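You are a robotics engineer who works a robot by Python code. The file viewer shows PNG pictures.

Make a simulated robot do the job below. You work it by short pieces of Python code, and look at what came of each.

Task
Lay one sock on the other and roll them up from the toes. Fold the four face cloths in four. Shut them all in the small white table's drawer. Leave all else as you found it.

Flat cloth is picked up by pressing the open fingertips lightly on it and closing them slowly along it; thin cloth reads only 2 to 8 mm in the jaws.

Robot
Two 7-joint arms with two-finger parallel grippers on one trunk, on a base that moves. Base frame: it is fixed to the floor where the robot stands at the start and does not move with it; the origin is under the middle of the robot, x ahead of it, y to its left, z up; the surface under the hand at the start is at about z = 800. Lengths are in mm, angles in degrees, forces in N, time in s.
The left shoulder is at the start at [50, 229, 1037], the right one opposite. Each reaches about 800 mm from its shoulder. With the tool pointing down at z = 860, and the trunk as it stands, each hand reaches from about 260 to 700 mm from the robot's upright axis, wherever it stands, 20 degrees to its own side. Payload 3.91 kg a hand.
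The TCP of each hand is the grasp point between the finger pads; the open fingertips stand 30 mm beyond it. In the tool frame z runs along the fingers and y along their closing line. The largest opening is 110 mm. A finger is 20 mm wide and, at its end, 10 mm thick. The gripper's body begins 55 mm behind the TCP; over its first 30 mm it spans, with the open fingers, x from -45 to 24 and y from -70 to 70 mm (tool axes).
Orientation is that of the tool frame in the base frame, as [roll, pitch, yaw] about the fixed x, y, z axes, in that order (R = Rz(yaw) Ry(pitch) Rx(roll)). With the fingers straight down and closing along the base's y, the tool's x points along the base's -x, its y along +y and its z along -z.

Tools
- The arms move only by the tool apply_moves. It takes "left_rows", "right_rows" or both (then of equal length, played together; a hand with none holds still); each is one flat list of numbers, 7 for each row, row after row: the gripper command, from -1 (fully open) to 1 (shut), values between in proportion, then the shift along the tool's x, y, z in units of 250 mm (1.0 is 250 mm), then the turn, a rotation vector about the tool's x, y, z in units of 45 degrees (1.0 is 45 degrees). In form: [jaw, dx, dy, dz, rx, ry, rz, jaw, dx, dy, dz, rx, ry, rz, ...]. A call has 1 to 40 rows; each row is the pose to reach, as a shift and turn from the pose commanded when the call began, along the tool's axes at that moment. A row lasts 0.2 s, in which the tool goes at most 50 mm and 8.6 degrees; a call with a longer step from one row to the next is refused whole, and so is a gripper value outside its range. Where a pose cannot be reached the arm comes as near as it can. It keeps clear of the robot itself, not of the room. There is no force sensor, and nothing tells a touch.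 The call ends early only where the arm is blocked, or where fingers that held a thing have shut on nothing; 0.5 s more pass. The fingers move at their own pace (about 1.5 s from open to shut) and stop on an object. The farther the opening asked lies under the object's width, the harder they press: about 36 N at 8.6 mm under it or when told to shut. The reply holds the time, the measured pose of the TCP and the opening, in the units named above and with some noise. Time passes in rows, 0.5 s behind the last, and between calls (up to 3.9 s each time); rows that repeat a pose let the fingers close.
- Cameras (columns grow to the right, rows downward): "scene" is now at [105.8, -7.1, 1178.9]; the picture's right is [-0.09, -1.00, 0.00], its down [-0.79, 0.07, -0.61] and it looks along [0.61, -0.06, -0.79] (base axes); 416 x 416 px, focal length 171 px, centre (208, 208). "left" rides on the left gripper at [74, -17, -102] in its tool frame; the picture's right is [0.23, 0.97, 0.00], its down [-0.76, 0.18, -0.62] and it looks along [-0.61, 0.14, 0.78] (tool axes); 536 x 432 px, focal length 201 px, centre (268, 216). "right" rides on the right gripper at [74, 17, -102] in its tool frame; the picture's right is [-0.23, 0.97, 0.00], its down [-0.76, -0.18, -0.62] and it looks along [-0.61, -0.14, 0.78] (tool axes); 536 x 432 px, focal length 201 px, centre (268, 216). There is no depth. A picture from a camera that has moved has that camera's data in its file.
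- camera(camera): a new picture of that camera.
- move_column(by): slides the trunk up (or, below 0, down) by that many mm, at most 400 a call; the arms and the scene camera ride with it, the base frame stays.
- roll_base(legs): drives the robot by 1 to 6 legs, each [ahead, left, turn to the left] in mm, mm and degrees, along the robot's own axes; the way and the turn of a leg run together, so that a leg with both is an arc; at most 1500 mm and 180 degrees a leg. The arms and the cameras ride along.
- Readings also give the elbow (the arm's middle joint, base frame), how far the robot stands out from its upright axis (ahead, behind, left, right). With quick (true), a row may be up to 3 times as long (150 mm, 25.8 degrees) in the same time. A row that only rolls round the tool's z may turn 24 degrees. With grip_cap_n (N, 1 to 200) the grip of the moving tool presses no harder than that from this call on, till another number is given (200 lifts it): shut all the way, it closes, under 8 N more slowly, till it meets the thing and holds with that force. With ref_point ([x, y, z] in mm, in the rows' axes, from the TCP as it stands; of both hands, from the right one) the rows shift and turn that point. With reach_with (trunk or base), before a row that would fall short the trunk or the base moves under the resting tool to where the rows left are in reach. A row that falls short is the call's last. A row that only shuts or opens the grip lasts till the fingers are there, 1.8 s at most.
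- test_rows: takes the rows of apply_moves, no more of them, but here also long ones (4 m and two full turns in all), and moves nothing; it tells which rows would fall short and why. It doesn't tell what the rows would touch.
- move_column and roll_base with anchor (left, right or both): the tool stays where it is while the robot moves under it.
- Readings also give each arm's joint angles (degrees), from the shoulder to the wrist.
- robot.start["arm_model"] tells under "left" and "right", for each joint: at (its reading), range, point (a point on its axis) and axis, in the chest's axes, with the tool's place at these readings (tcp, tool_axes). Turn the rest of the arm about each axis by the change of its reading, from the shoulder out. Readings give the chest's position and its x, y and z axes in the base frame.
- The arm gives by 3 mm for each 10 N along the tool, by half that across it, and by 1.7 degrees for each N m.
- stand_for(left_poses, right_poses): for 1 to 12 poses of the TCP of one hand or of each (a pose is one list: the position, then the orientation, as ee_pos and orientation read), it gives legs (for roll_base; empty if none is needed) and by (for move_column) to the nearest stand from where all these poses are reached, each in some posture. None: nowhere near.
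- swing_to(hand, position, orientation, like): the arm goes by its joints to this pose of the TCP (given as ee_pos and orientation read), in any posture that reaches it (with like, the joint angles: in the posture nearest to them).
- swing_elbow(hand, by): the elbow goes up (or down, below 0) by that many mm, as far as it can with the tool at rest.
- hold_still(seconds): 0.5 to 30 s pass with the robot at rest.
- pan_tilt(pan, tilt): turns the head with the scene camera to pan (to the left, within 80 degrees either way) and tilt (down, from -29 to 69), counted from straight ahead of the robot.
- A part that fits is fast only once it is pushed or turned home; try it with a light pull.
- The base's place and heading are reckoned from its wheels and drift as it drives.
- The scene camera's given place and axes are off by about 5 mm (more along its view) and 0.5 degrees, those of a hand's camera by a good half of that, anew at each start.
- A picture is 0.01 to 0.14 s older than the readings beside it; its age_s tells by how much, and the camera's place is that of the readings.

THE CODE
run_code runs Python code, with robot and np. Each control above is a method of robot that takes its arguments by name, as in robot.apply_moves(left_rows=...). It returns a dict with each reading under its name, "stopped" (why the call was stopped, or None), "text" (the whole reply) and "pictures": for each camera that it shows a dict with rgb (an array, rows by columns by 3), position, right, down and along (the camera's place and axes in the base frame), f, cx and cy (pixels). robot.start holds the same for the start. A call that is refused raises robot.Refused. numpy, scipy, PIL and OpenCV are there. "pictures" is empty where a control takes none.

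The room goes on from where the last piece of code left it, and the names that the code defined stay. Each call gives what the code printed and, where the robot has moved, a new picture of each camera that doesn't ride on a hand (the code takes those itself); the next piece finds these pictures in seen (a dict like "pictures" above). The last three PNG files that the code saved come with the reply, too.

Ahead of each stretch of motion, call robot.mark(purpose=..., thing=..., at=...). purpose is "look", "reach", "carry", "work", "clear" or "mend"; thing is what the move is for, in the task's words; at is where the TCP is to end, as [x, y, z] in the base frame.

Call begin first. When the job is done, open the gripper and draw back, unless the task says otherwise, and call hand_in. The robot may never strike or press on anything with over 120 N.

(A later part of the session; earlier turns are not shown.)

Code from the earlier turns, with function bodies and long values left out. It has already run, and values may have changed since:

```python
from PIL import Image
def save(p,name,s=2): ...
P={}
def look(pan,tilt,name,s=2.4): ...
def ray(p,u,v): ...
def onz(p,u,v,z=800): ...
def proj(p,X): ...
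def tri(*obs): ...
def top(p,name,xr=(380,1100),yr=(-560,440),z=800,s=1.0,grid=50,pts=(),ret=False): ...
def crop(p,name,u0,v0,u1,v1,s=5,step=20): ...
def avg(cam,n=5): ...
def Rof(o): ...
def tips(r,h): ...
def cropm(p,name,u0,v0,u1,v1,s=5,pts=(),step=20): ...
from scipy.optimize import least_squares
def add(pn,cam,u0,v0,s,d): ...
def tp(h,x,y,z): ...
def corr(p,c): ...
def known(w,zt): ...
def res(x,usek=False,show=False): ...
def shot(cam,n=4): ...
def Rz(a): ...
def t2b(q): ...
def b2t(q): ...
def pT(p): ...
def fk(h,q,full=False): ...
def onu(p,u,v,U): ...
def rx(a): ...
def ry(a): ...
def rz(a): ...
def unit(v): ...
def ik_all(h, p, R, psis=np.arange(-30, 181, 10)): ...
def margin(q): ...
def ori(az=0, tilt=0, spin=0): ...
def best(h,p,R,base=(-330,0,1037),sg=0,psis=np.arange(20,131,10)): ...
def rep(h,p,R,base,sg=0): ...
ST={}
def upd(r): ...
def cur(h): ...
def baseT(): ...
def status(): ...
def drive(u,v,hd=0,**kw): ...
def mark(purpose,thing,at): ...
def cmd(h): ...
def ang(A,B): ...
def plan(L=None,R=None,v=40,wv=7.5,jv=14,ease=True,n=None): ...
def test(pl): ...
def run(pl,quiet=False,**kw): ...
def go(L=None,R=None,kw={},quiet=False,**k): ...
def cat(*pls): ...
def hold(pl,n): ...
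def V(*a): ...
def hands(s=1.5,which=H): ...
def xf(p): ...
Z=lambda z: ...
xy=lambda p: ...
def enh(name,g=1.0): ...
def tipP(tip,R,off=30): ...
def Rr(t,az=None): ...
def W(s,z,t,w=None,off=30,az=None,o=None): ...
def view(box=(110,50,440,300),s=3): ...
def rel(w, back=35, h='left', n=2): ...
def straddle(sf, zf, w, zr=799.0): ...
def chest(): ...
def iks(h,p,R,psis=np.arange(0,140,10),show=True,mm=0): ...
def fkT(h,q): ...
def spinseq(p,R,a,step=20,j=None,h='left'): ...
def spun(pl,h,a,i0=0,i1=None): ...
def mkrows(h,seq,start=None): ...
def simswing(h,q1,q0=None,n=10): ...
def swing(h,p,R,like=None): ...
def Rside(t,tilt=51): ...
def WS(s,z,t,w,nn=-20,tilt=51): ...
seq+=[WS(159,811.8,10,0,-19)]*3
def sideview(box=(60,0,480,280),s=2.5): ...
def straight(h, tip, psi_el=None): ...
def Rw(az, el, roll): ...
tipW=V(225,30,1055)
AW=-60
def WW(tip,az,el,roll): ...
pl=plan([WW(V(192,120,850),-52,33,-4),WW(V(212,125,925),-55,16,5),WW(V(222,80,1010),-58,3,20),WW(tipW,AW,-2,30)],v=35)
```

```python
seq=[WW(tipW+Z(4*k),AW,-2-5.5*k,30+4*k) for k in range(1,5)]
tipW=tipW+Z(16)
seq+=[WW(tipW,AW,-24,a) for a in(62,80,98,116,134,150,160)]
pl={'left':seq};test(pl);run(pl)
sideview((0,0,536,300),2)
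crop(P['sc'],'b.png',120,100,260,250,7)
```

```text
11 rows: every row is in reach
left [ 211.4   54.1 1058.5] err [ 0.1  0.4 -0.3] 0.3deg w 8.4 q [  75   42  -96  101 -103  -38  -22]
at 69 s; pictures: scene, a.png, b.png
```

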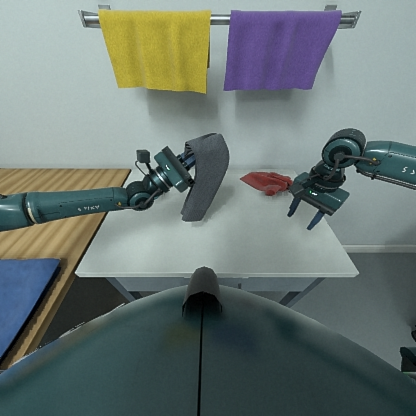

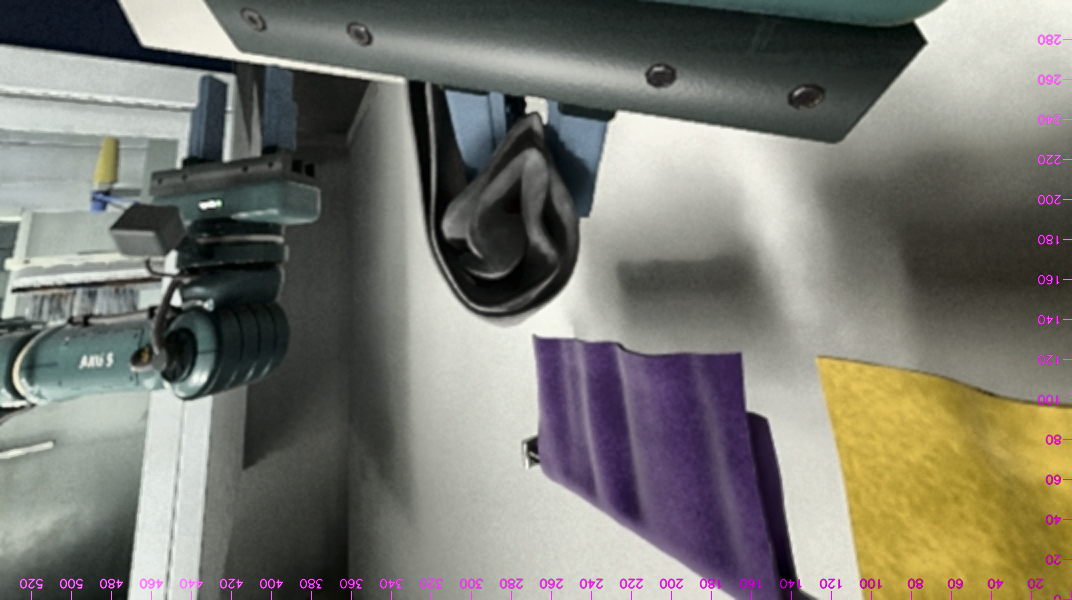

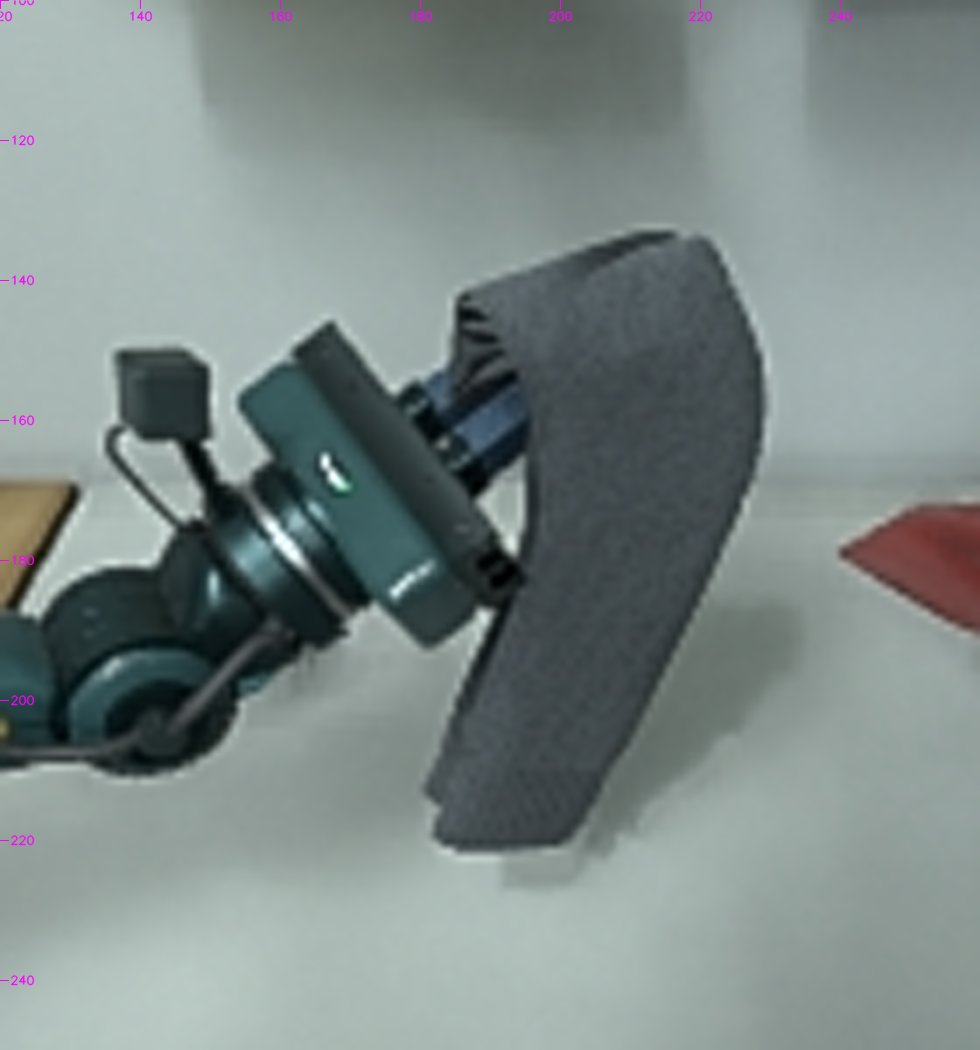

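```python
seq=[WW(tipW,AW,-24,a) for a in(172,192,212,232)]+[WW(tipW,AW,-24+2.5*k,232+7*k) for k in range(1,5)]+[WW(tipW,AW,-14,a) for a in(280,300,320,332)]
pl={'left':seq};test(pl);run(pl)
sideview((0,0,536,300),2)
crop(P['sc'],'b.png',120,100,260,250,7)
```

```text
12 rows: every row is in reach
left [ 210.8   55.3 1064. ] err [0.4 0.1 0.3] 0.3deg w 8.1 q [  87   45 -106  106  -93  -30  148]
at 74 s; pictures: scene, a.png, b.png
```

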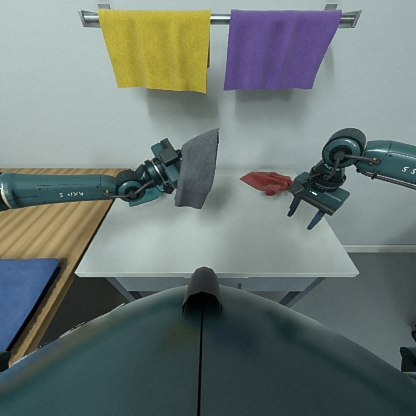

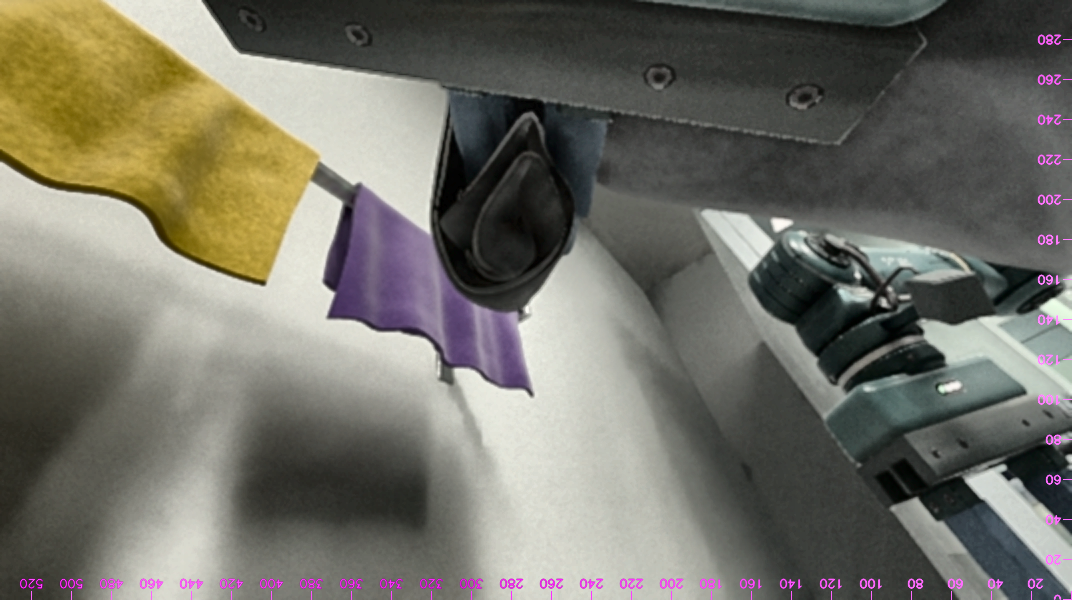

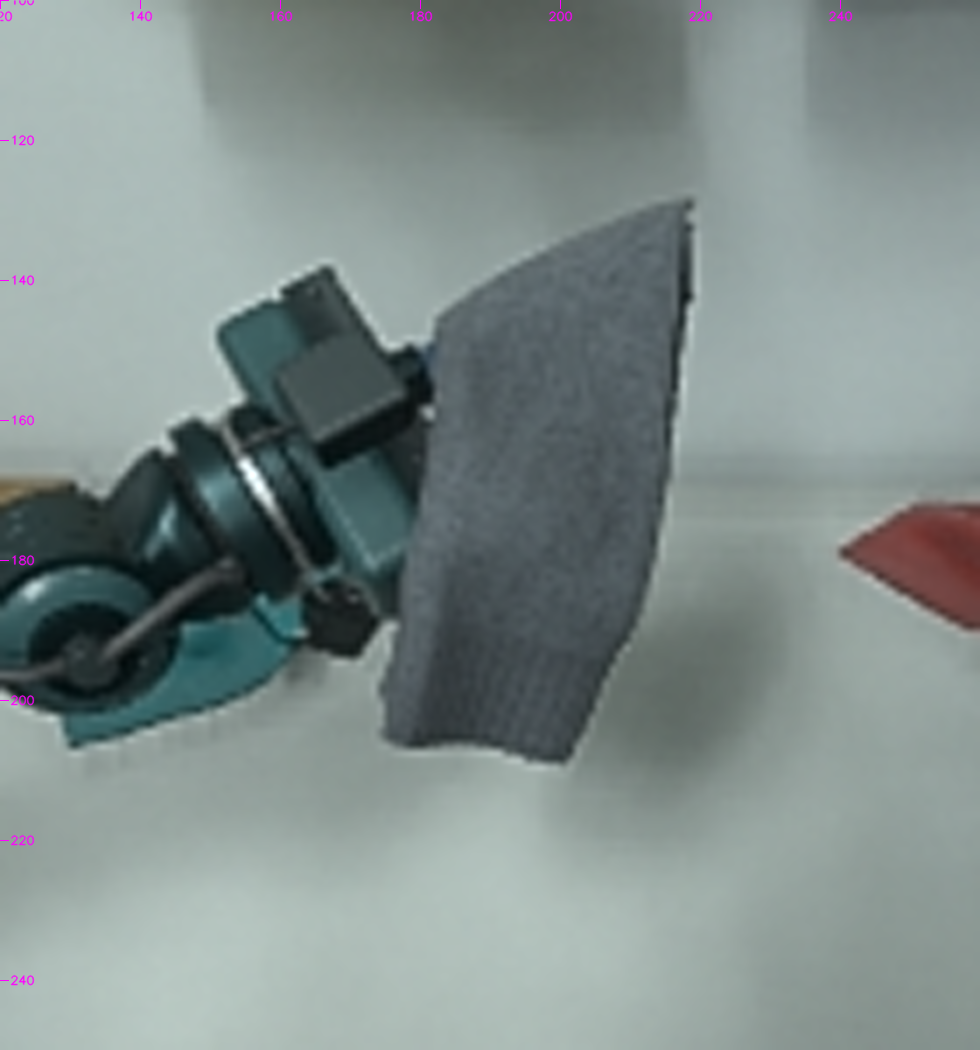

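```python
pl=plan([WW(tipW-Z(10),AW,4,335)],wv=6);run(pl);tipW=tipW-Z(10)
status()
p,R=cmd('left')
test({'left':spinseq(p,R,-270,15)})
crop(pT(shot('scene')),'b.png',120,100,260,250,7)
```

```text
left [ 210.2   56.4 1062.9] err [ 0.2  0.5 -0.2] 0.2deg w 8.1 q [  97   47 -108  110  -78   -9  144]
left [ 210.2   56.4 1062.9] z [0.5, -0.86, -0.07] w 8.1 q [  97   47 -108  110  -78   -9  144] elb [ -39.  470. 1145.]
right [ 109.8 -239.7  929.8] z [-0.0, 0.0, -1.0] w 50.1 q [ 90  61 -91 112 -90  89 -77] elb [ -93. -463. 1125.]
t 76.2 base (array([-313.1,   24.7]), np.float64(0.40000000000000036)) chest 1123.9 stopped None
18 rows: left hand would fall short: row 17, 18 (row 17: the arm would meet the robot's body; short by 0.0 mm and 12.0 degrees; another posture of the arm reaches the last pose; with reach_with the robot looks for a place from which the rows are in reach)
at 77 s; pictures: scene, b.png
```

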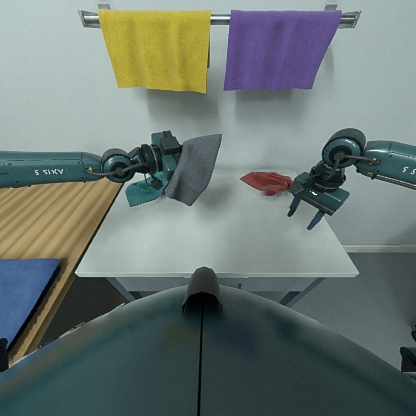

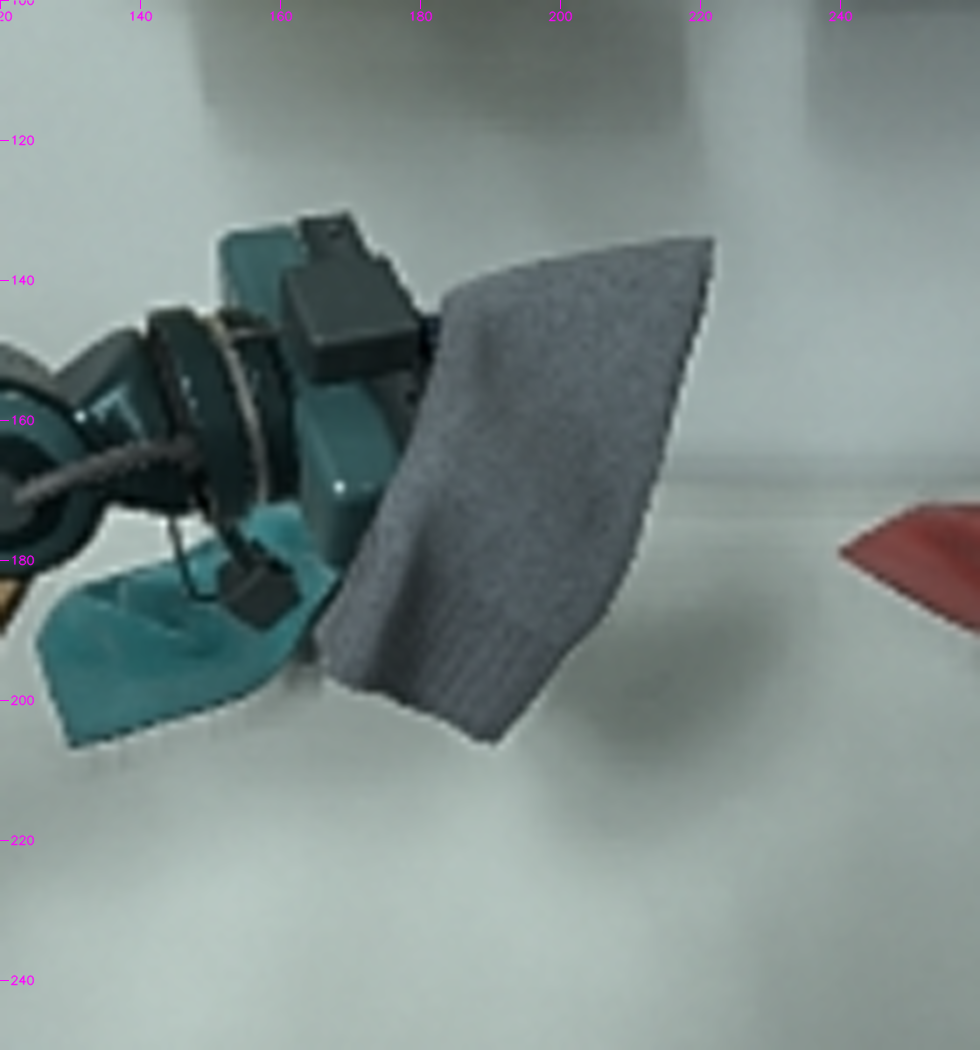

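```python
P['left']=pT(shot('left',6));save(P['left'],'a.png',1.9);Image.open('a.png').rotate(180).save('a.png')
p=pT(shot('scene',8));pt,R=cur('left')
ax=R[:,2];side=unit(np.cross(ax,[0,0,1]));tip=pt+30*ax
if side[0]>0: side=-side
def onplane(p,u,v,o,nn):
    c,dd=ray(p,u,v);return c+dd*((o-c)@nn)/(dd@nn)
hx=unit(V(ax[0],ax[1],0))
for nm,(X,Y) in dict(tl=(443,297),tr=(713,238),bl=(320,665),br=(497,742),mr=(637,560)).items():
    q=onplane(p,120+X/7,100+Y/7,tip+side*(0 if nm[0]=='t' else 22),side)-tip;print(nm,round(q@hx),round(q[2]))
```

```text
tl -63 31
tr 48 30
bl -137 -88
br -68 -163
mr 4 -89
at 77 s; pictures: a.png
```

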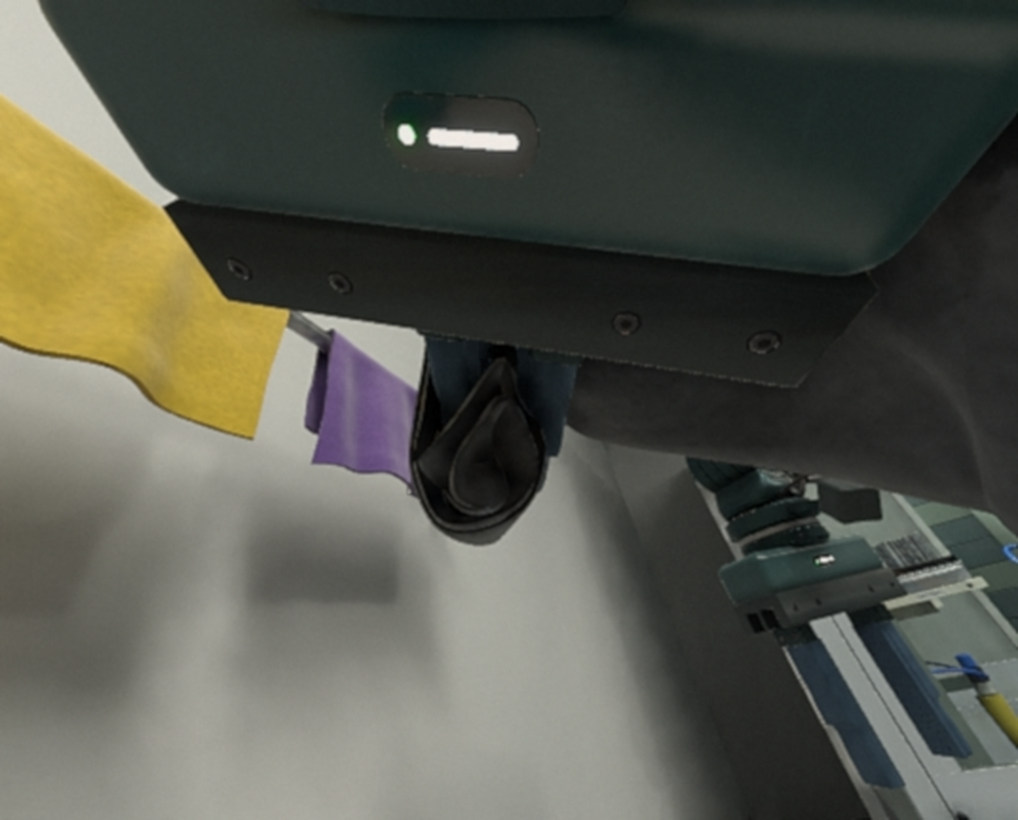

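```python
mark('mend','socks',cmd('left')[0])
seq=[WW(tipW-Z(5*k),AW,4+4*k,335-6.5*k) for k in range(1,6)];tipW=tipW-Z(25)
seq+=[WW(tipW,AW,24,a) for a in(285,268,258)]
pl={'left':seq};test(pl);run(pl)
sideview((0,0,536,330),2)
crop(P['sc'],'b.png',110,100,260,260,6.5)
```

```text
8 rows: every row is in reach
left [ 211.6   54.1 1047.6] err [ 0.3  0.4 -0.6] 0.2deg w 7.8 q [ 109   42 -114  108  -86   10   85]
at 81 s; pictures: scene, a.png, b.png
```

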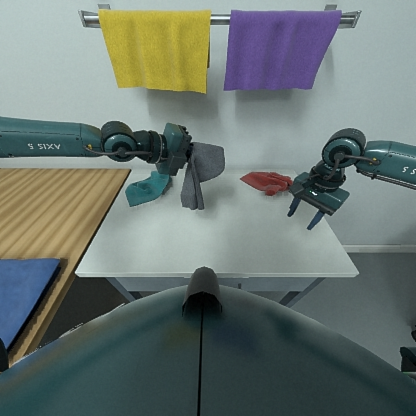

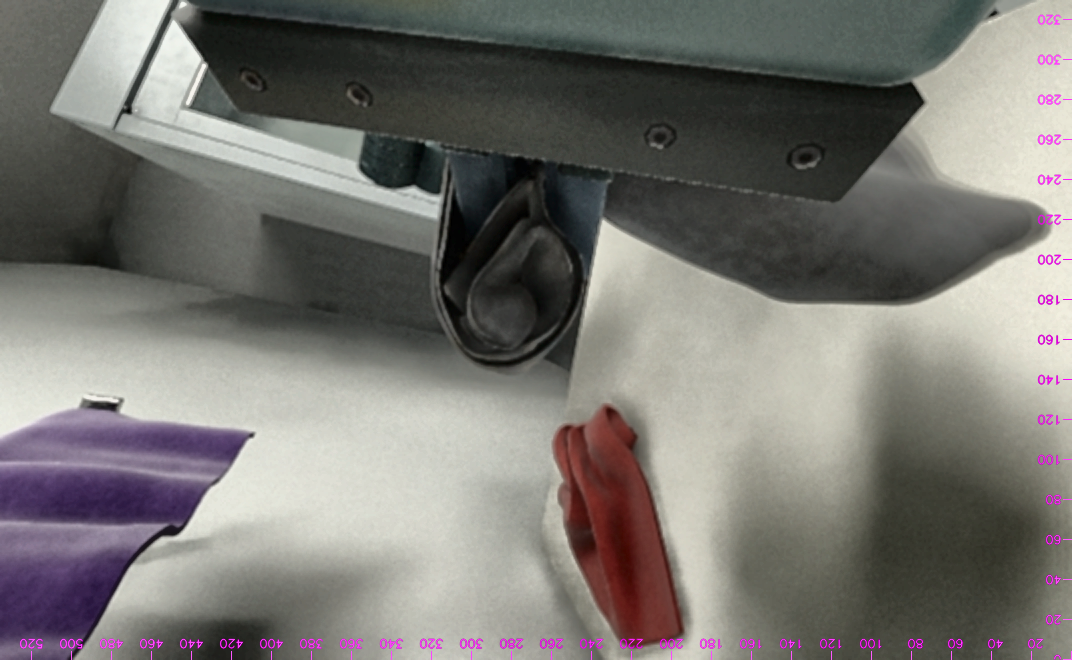

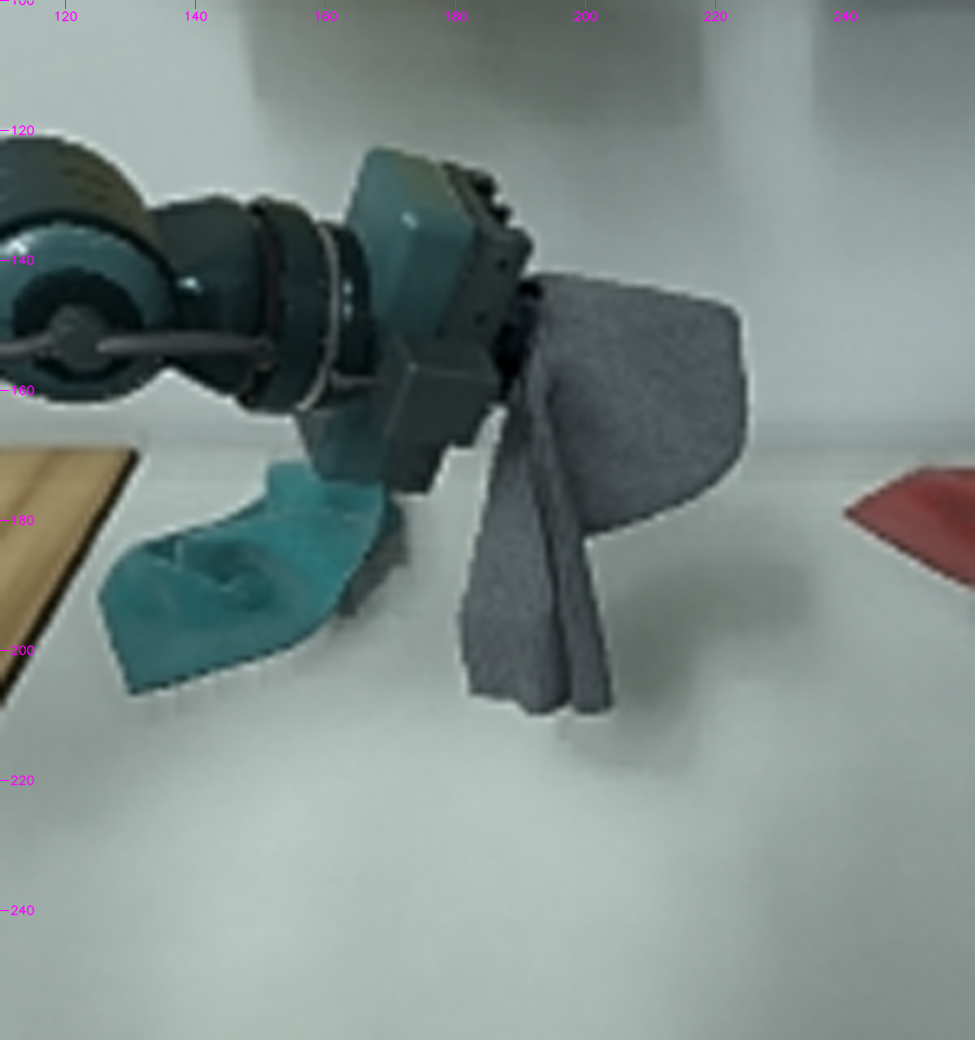

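```python
mark('work','socks',cmd('left')[0])
seq=[WW(tipW,AW,24,a) for a in(268,284,300,316)]+[WW(tipW,AW,24-2*k,316+7*k) for k in range(1,5)]
pl={'left':seq};test(pl);run(pl)
sideview((0,0,536,330),2)
crop(P['sc'],'b.png',110,100,260,260,6.5)
```

```text
8 rows: every row is in reach
left [ 210.9   55.  1044.2] err [ 0.3  0.  -0.1] 0.1deg w 7.8 q [ 109   42 -119  109  -61   -4  144]
at 85 s; pictures: scene, a.png, b.png
```

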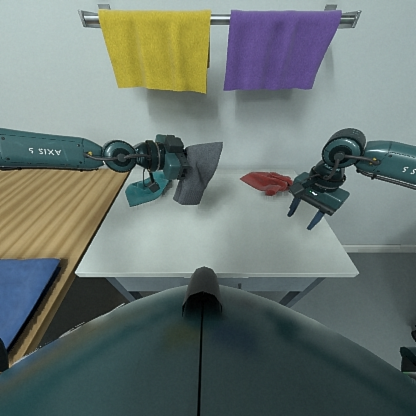

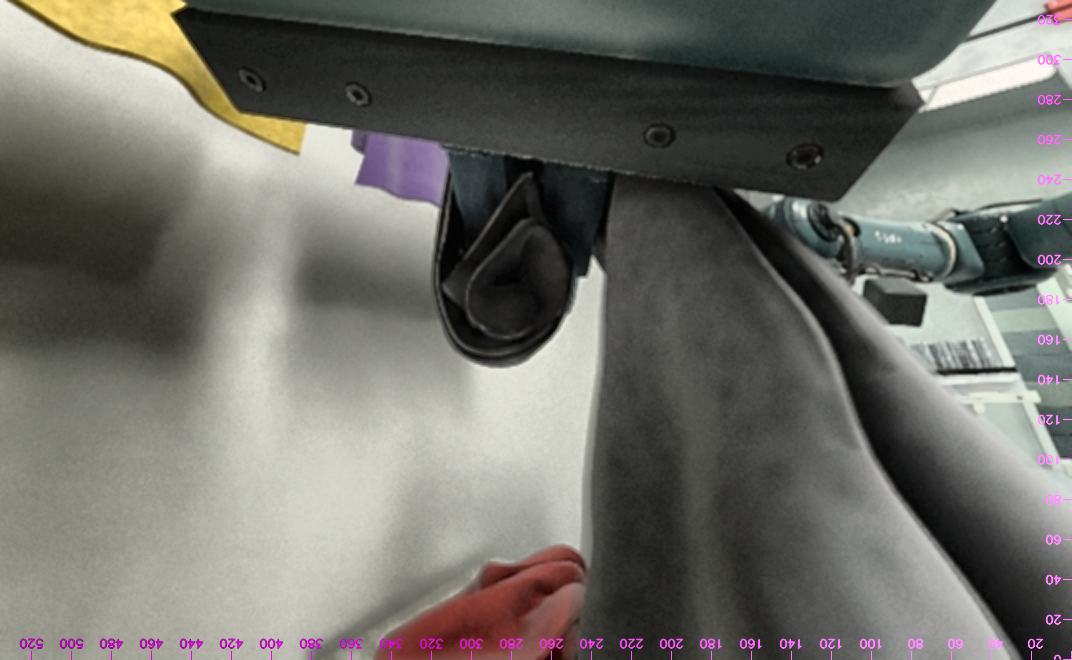

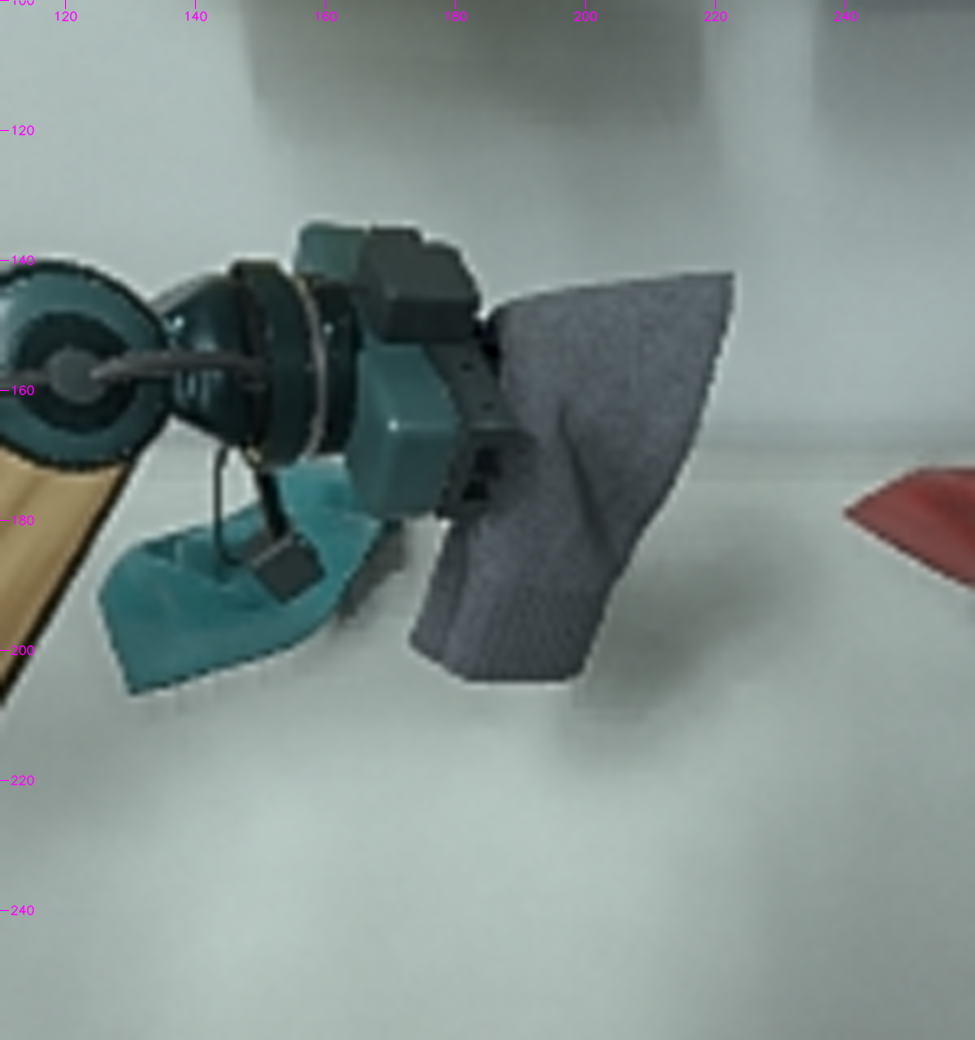

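```python
q=np.array(ST['left_joint angles']);q1=q.copy();q1[4:]=[45,-4,164]
p,R,_=fkT('left',q1);print(p,R[:,2])
try:
    r=swing('left',p,R,q1)
    sideview((0,0,536,330),2)
    crop(P['sc'],'b.png',110,100,260,260,6.5)
except robot.Refused as e: print(e)
```

```text
[ 213.5   63.8 1026.9] [ 0.5 -0.8 -0.4]
left [ 214.1   63.  1026.5] err [ 0.6 -0.8 -0.4] 0.2 [ 108   43 -118  109   51   -4  157] t 89.0 None
at 90 s; pictures: scene, a.png, b.png
```

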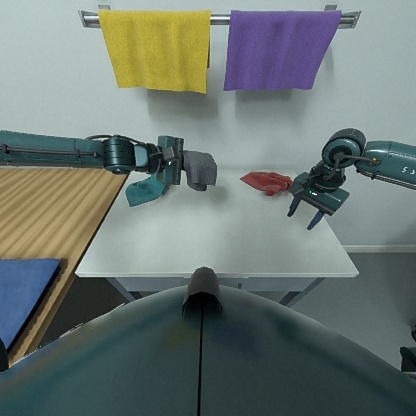

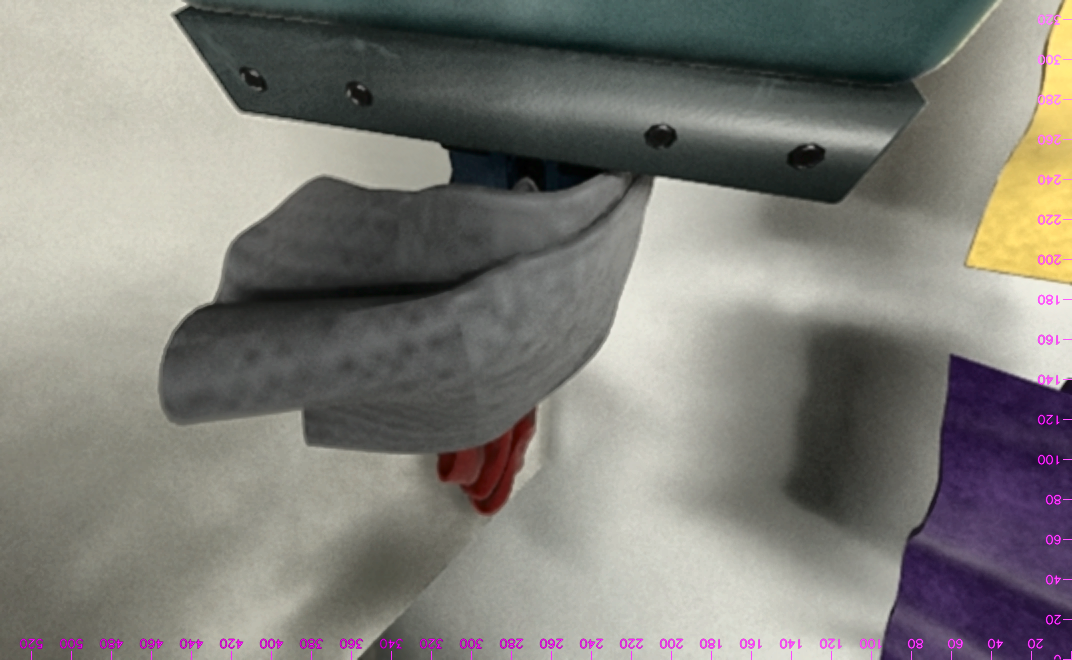

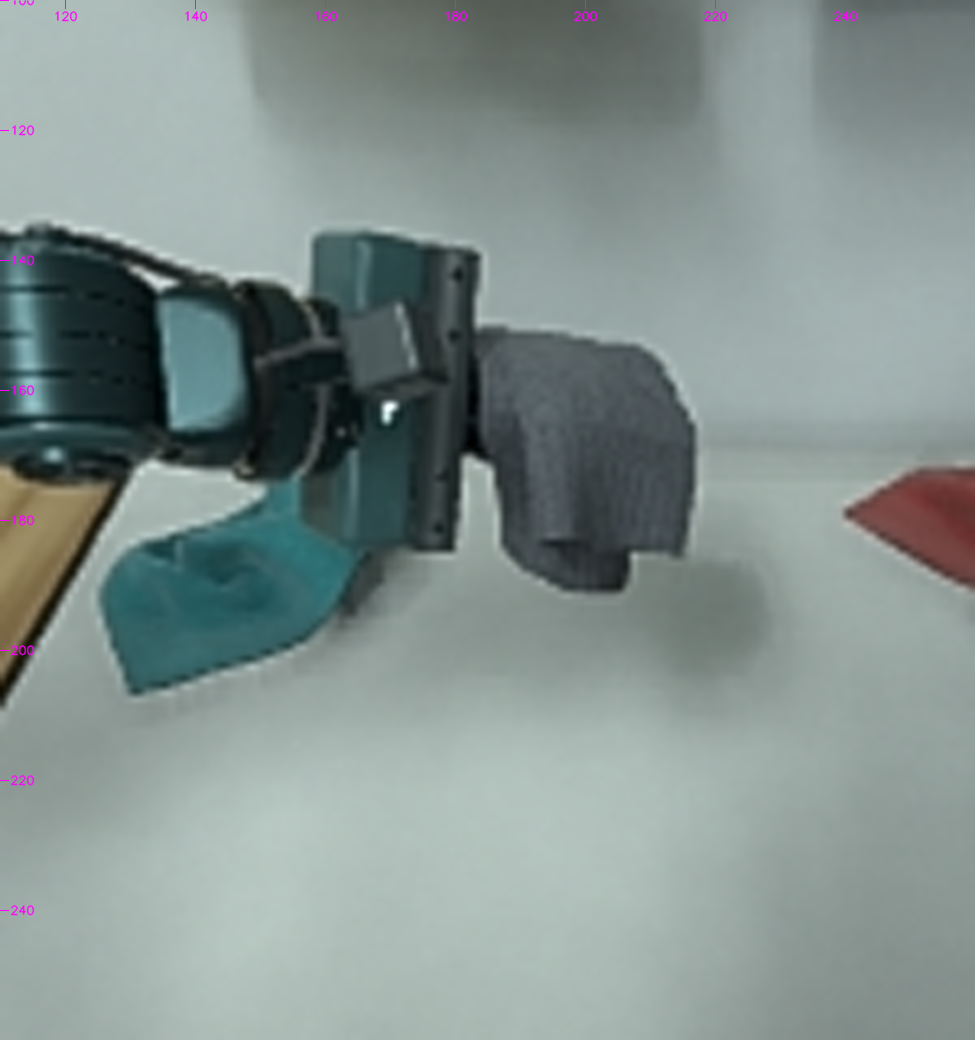

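```python
q=np.array(ST['left_joint angles']);q1=q.copy();q1[4:]=[156,-4,164]
p,R,_=fkT('left',q1);print(p,R[:,2])
try:
    r=swing('left',p,R,q1)
    sideview((0,0,536,330),2)
    crop(P['sc'],'b.png',140,120,240,220,10);enh('b.png',.6)
    print(cur('left')[1].round(2).tolist())
except robot.Refused as e: print(e)
```

```text
[ 195.7   52.  1029.8] [ 0.4 -0.8 -0.4]
left [ 196.1   51.4 1030. ] err [ 0.4 -0.6  0.2] 0.2 [ 108   43 -117  108  153   -4  167] t 93.2 None
[[0.73, -0.56, 0.39], [0.06, -0.52, -0.85], [0.68, 0.64, -0.35]]
at 96 s; pictures: scene, a.png, b.png
```

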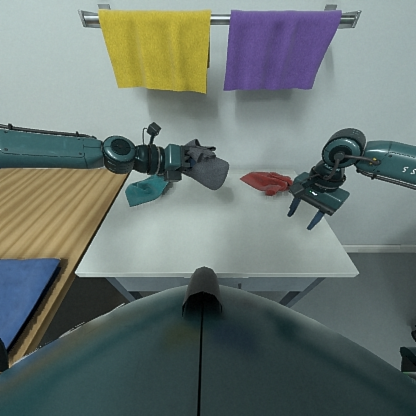

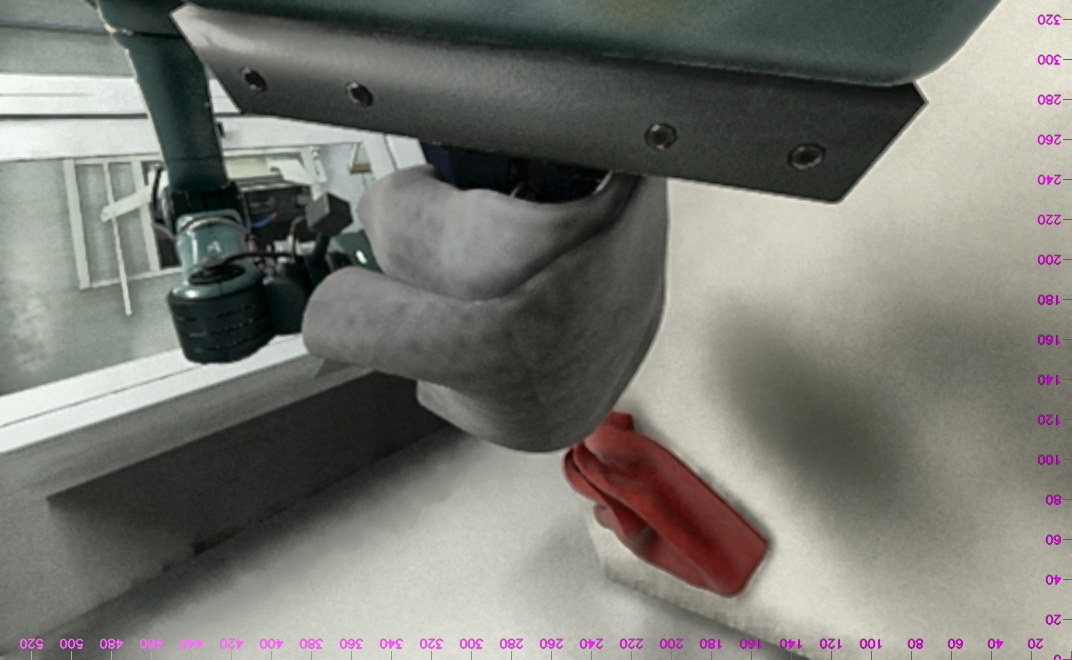

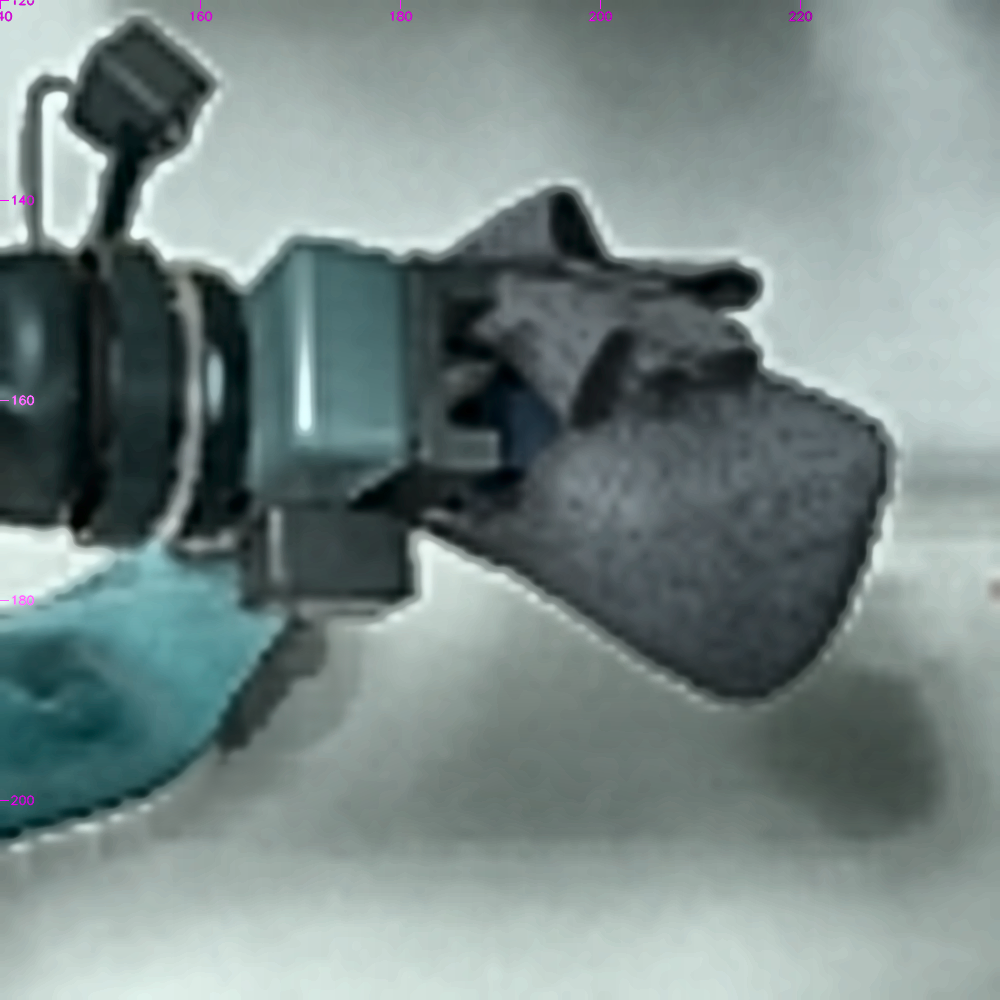

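```python
p,R=cur('left');zz=R[:,2];az0=np.degrees(np.arctan2(zz[1],zz[0]));el0=-np.degrees(np.arcsin(zz[2]))
D=Rw(az0,el0,0).T@R;roll0=-np.degrees(np.arctan2(D[1,0],D[0,0]))%360+360;print(az0,el0,roll0)
tipH=V(205,45,965)
seqL=[];N=14
tip0=p+30*zz
for k in range(1,N+1):
    a=k/N;a=a*a*(3-2*a)*.3+a*.7
    seqL.append(WW(tip0+(tipH-tip0)*a,az0+(-60-az0)*a,el0+(8-el0)*a,roll0+(462-roll0)*a))
st=max(ang(a[1],b[1]) for a,b in zip(seqL,seqL[1:]));print(st)
RL=seqL[-1][1];pL=seqL[-1][0];print(RL.round(2).tolist())
ctr=pL+RL@V(-22,0,46);print('free end',ctr,'axis',RL@V(-.45,0,.89))
for sp in(-130,50,-40):
    print(sp);iks('right',ctr+Z(100),ori(0,0,sp),[80,90])
```

```text
-65.1603909639386 20.5964905591156 583.3475879689745
9.902907124628545
[[-0.83, -0.25, 0.5], [-0.51, 0.01, -0.86], [0.21, -0.97, -0.14]]
free end [231.2  42.6 958.2] axis [ 0.8 -0.5 -0.2]
-130
80 [ 97   0 -75  53 -93 106   4] [  45. -179. 1167.]
90 [101   0 -84  53 -84 101   4] [  42. -183. 1187.]
50
80 [  97    0  -75   53   87 -106    4] [  45. -179. 1167.]
90 [ 101    0  -84   53   96 -101    4] [  42. -183. 1187.]
-40
80 [  97    0  -75   53   87 -106   94] [  45. -179. 1167.]
80 [ 97   0 -75  53 -93 106 -86] [  45. -179. 1167.]
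90 [ 101    0  -84   53   96 -101   94] [  42. -183. 1187.]
90 [101   0 -84  53 -84 101 -86] [  42. -183. 1187.]
at 96 s; pictures: none, as the robot has not moved
```

```python
N=17;seqL=[]
for k in range(1,N+1):
    a=k/N
    seqL.append(WW(tip0+(tipH-tip0)*a,az0+(-60-az0)*a,el0+(8-el0)*a,roll0+(462-roll0)*a))
RH=ori(148,12,-32)
preR=ctr-RH[:,2]*85+V(15,-15,0)
plR=plan(R=[(V(170,-150,1030),ori(148,4,-42),75),(preR,RH,90)],n=N)
pl={'left':seqL,'right':plR['right']};t=test(pl)
if 'every row' in t['text']:
    mark('carry','socks',ctr);run(pl)
    hands(1.5);p=pT(shot('scene',6));P['sc']=p;crop(p,'b.png',140,110,260,230,8);enh('b.png',.6)
```

```text
17 rows: every row is in reach
left [190.4  71.2 968.9] err [ 0.3  0.5 -0.3] 0.1deg w 7.6 q [  88   48 -112  110   95   14   88]
right [ 260.2   19.3 1041.7] err [-1.   1.1  0.3] 0.4deg w 90.4 q [  99   -4  -85   31  -78  104 -110]
at 100 s; pictures: scene, h.png, b.png
```

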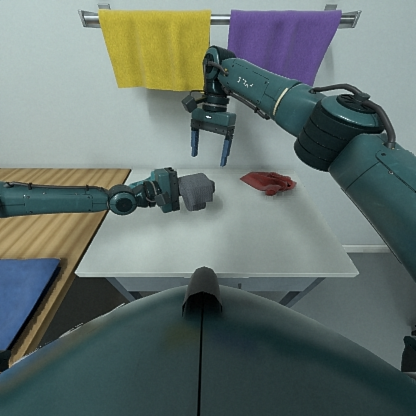

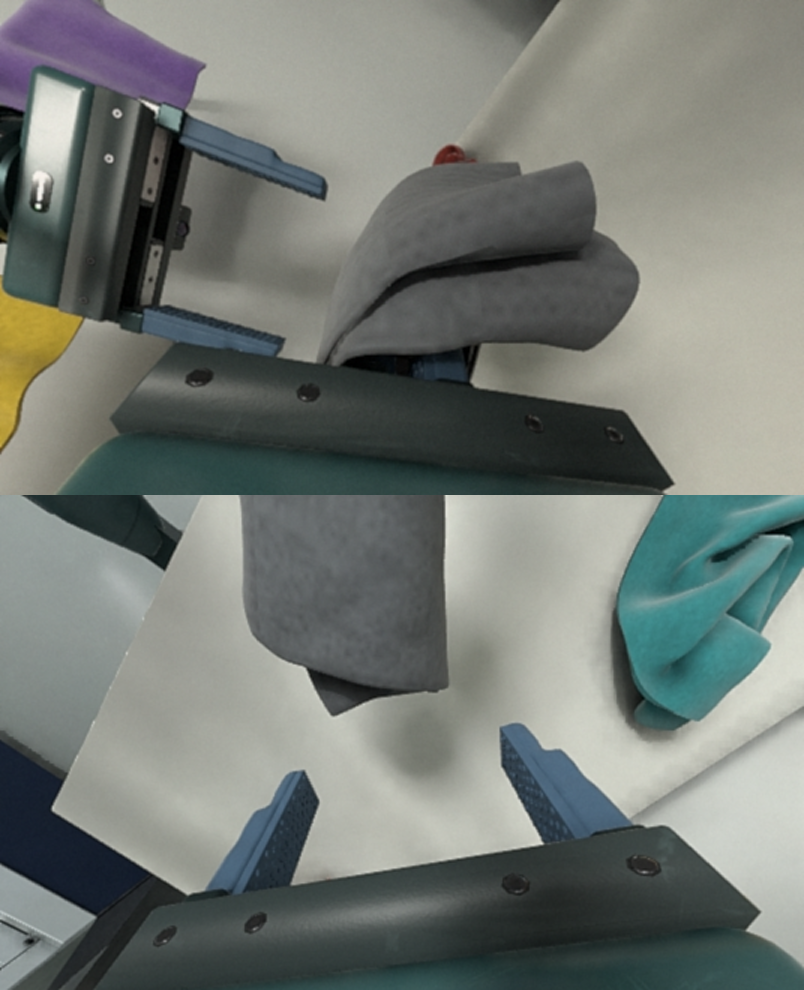

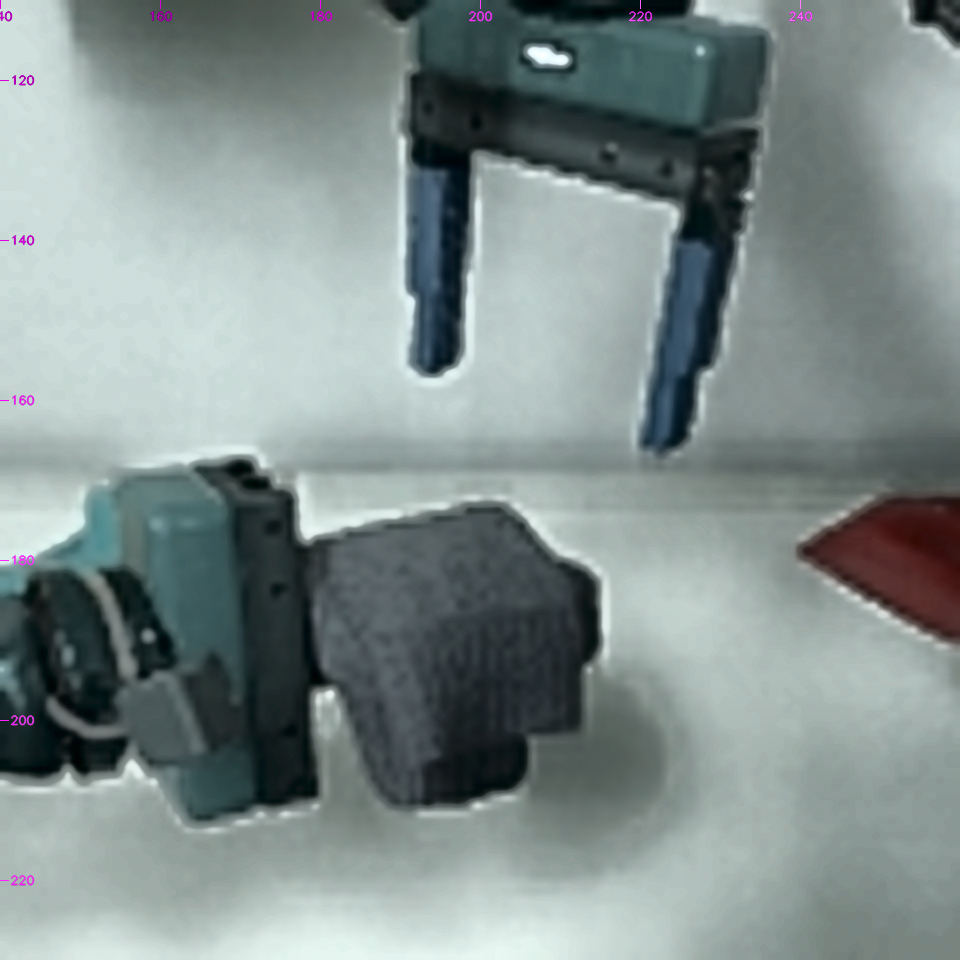

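```python
TL=[b2t(q) for q in tips(ST,'left')];print(np.array(TL))
top(P['right'],'a.png',(130,330),(-50,150),978,4.5,25,pts=TL+[ctr])
cropm(P['sc'],'b.png',160,150,240,225,12,TL+[ctr],10)
# far top corner, and lower corner of the roll
print(tri((P['right'],447/1.5,(688-495)/1.5),(P['sc'],140+500/8,110+503/8)))
print(tri((P['right'],333/1.5,(715-495)/1.5),(P['sc'],140+600/8,110+590/8)))
```

```text
[[214.6  50.5 966.4]
 [217.   50.4 976. ]
 [197.9  40.3 970.5]
 [200.4  40.1 980.2]
 [212.7  50.6 959. ]
 [210.2  50.8 949.3]
 [196.   40.4 963.2]
 [193.5  40.5 953.5]]
(array([249.4,  52.2, 968.6]), [9.2, 9.2])
(array([212.1,   2.9, 955. ]), [1.2, 1.2])
at 100 s; pictures: a.png, b.png
```

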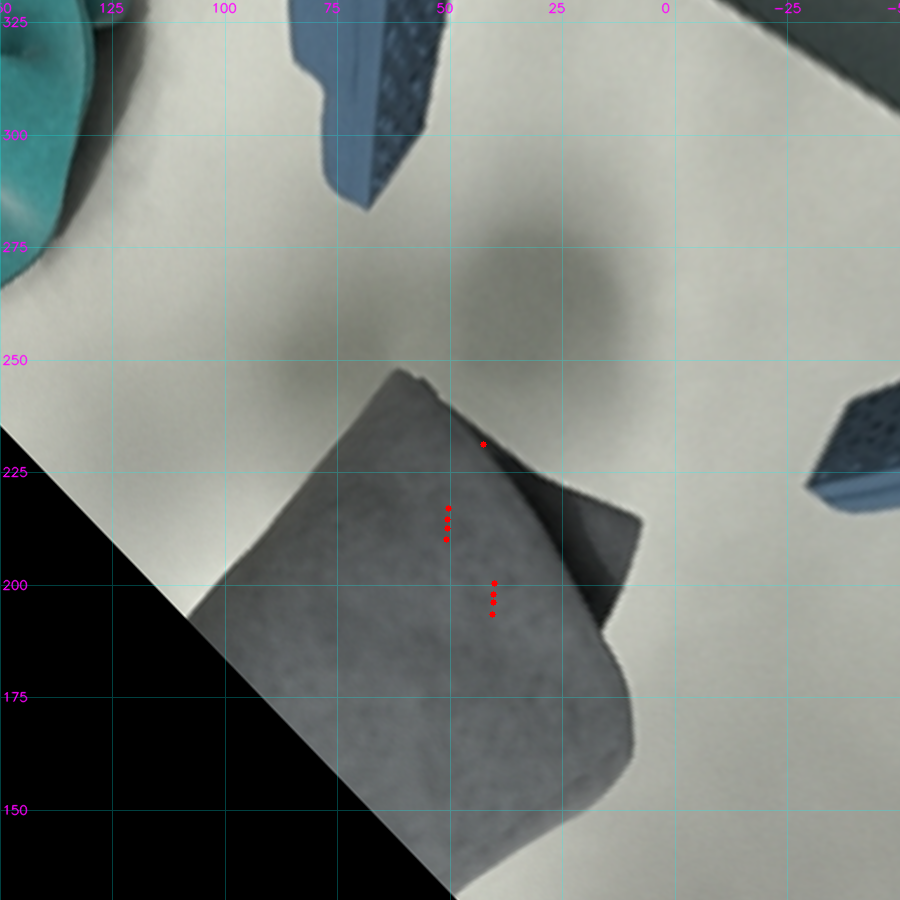

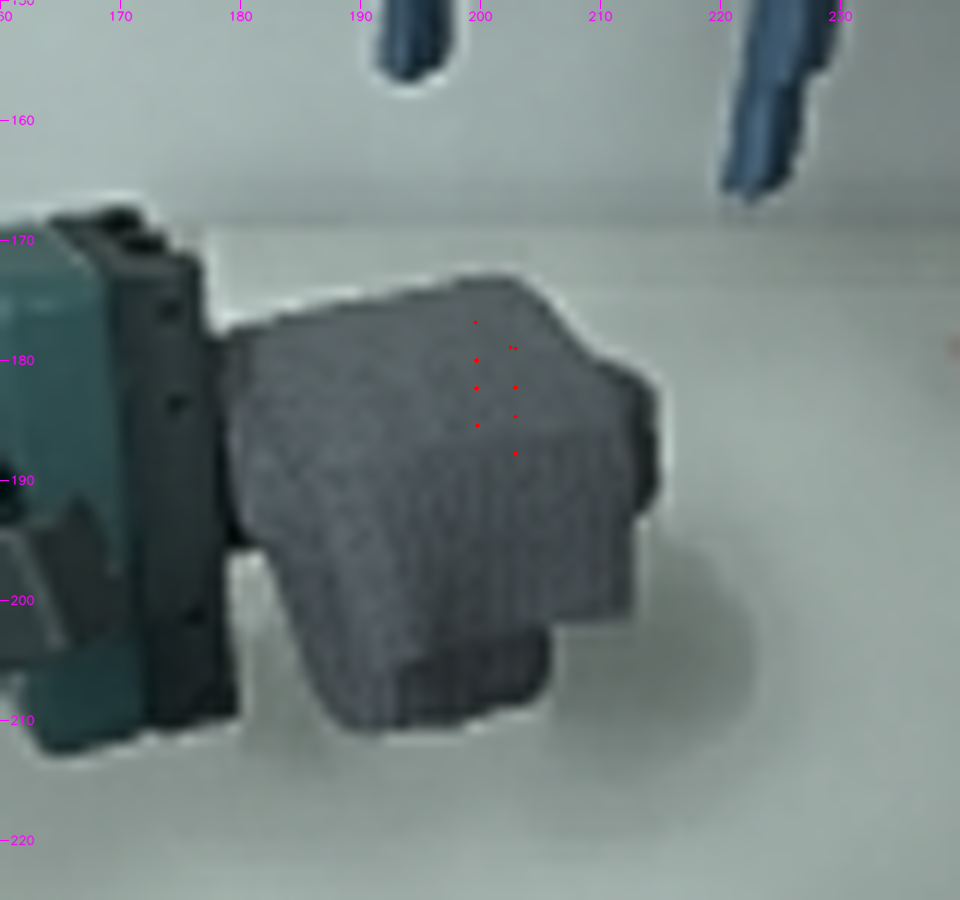

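```python
pL,RL=cmd('left');tipL=pL+30*RL[:,2]
zr=unit(RL[:,1]-0.14*RL[:,2]);yr=unit(np.cross(zr,-RL[:,2]));xr=np.cross(yr,zr);RH=np.array([xr,yr,zr]).T
gH=tipL-4*RL[:,2]+4*RL[:,0]+2*RL[:,1]
print(RH.round(2).tolist(),gH)
pl=plan(R=[(gH-zr*62+RL[:,2]*6,RH,110),(gH,RH,110)],v=[30,22]);t=test(pl)
if 'every row' in t['text']:
    mark('reach','socks',gH);run(pl)
    hands(1.5)
```

```text
[[-0.46, 0.83, -0.31], [0.85, 0.51, 0.13], [0.27, -0.21, -0.94]] [199.2  46.4 964.4]
8 rows: every row is in reach
right [198.   47.2 964.2] err [-1.2  0.8 -0.2] 0.1deg w 107.5 q [ 90   2 -85  52 -74  99 -68]
at 103 s; pictures: scene, h.png
```

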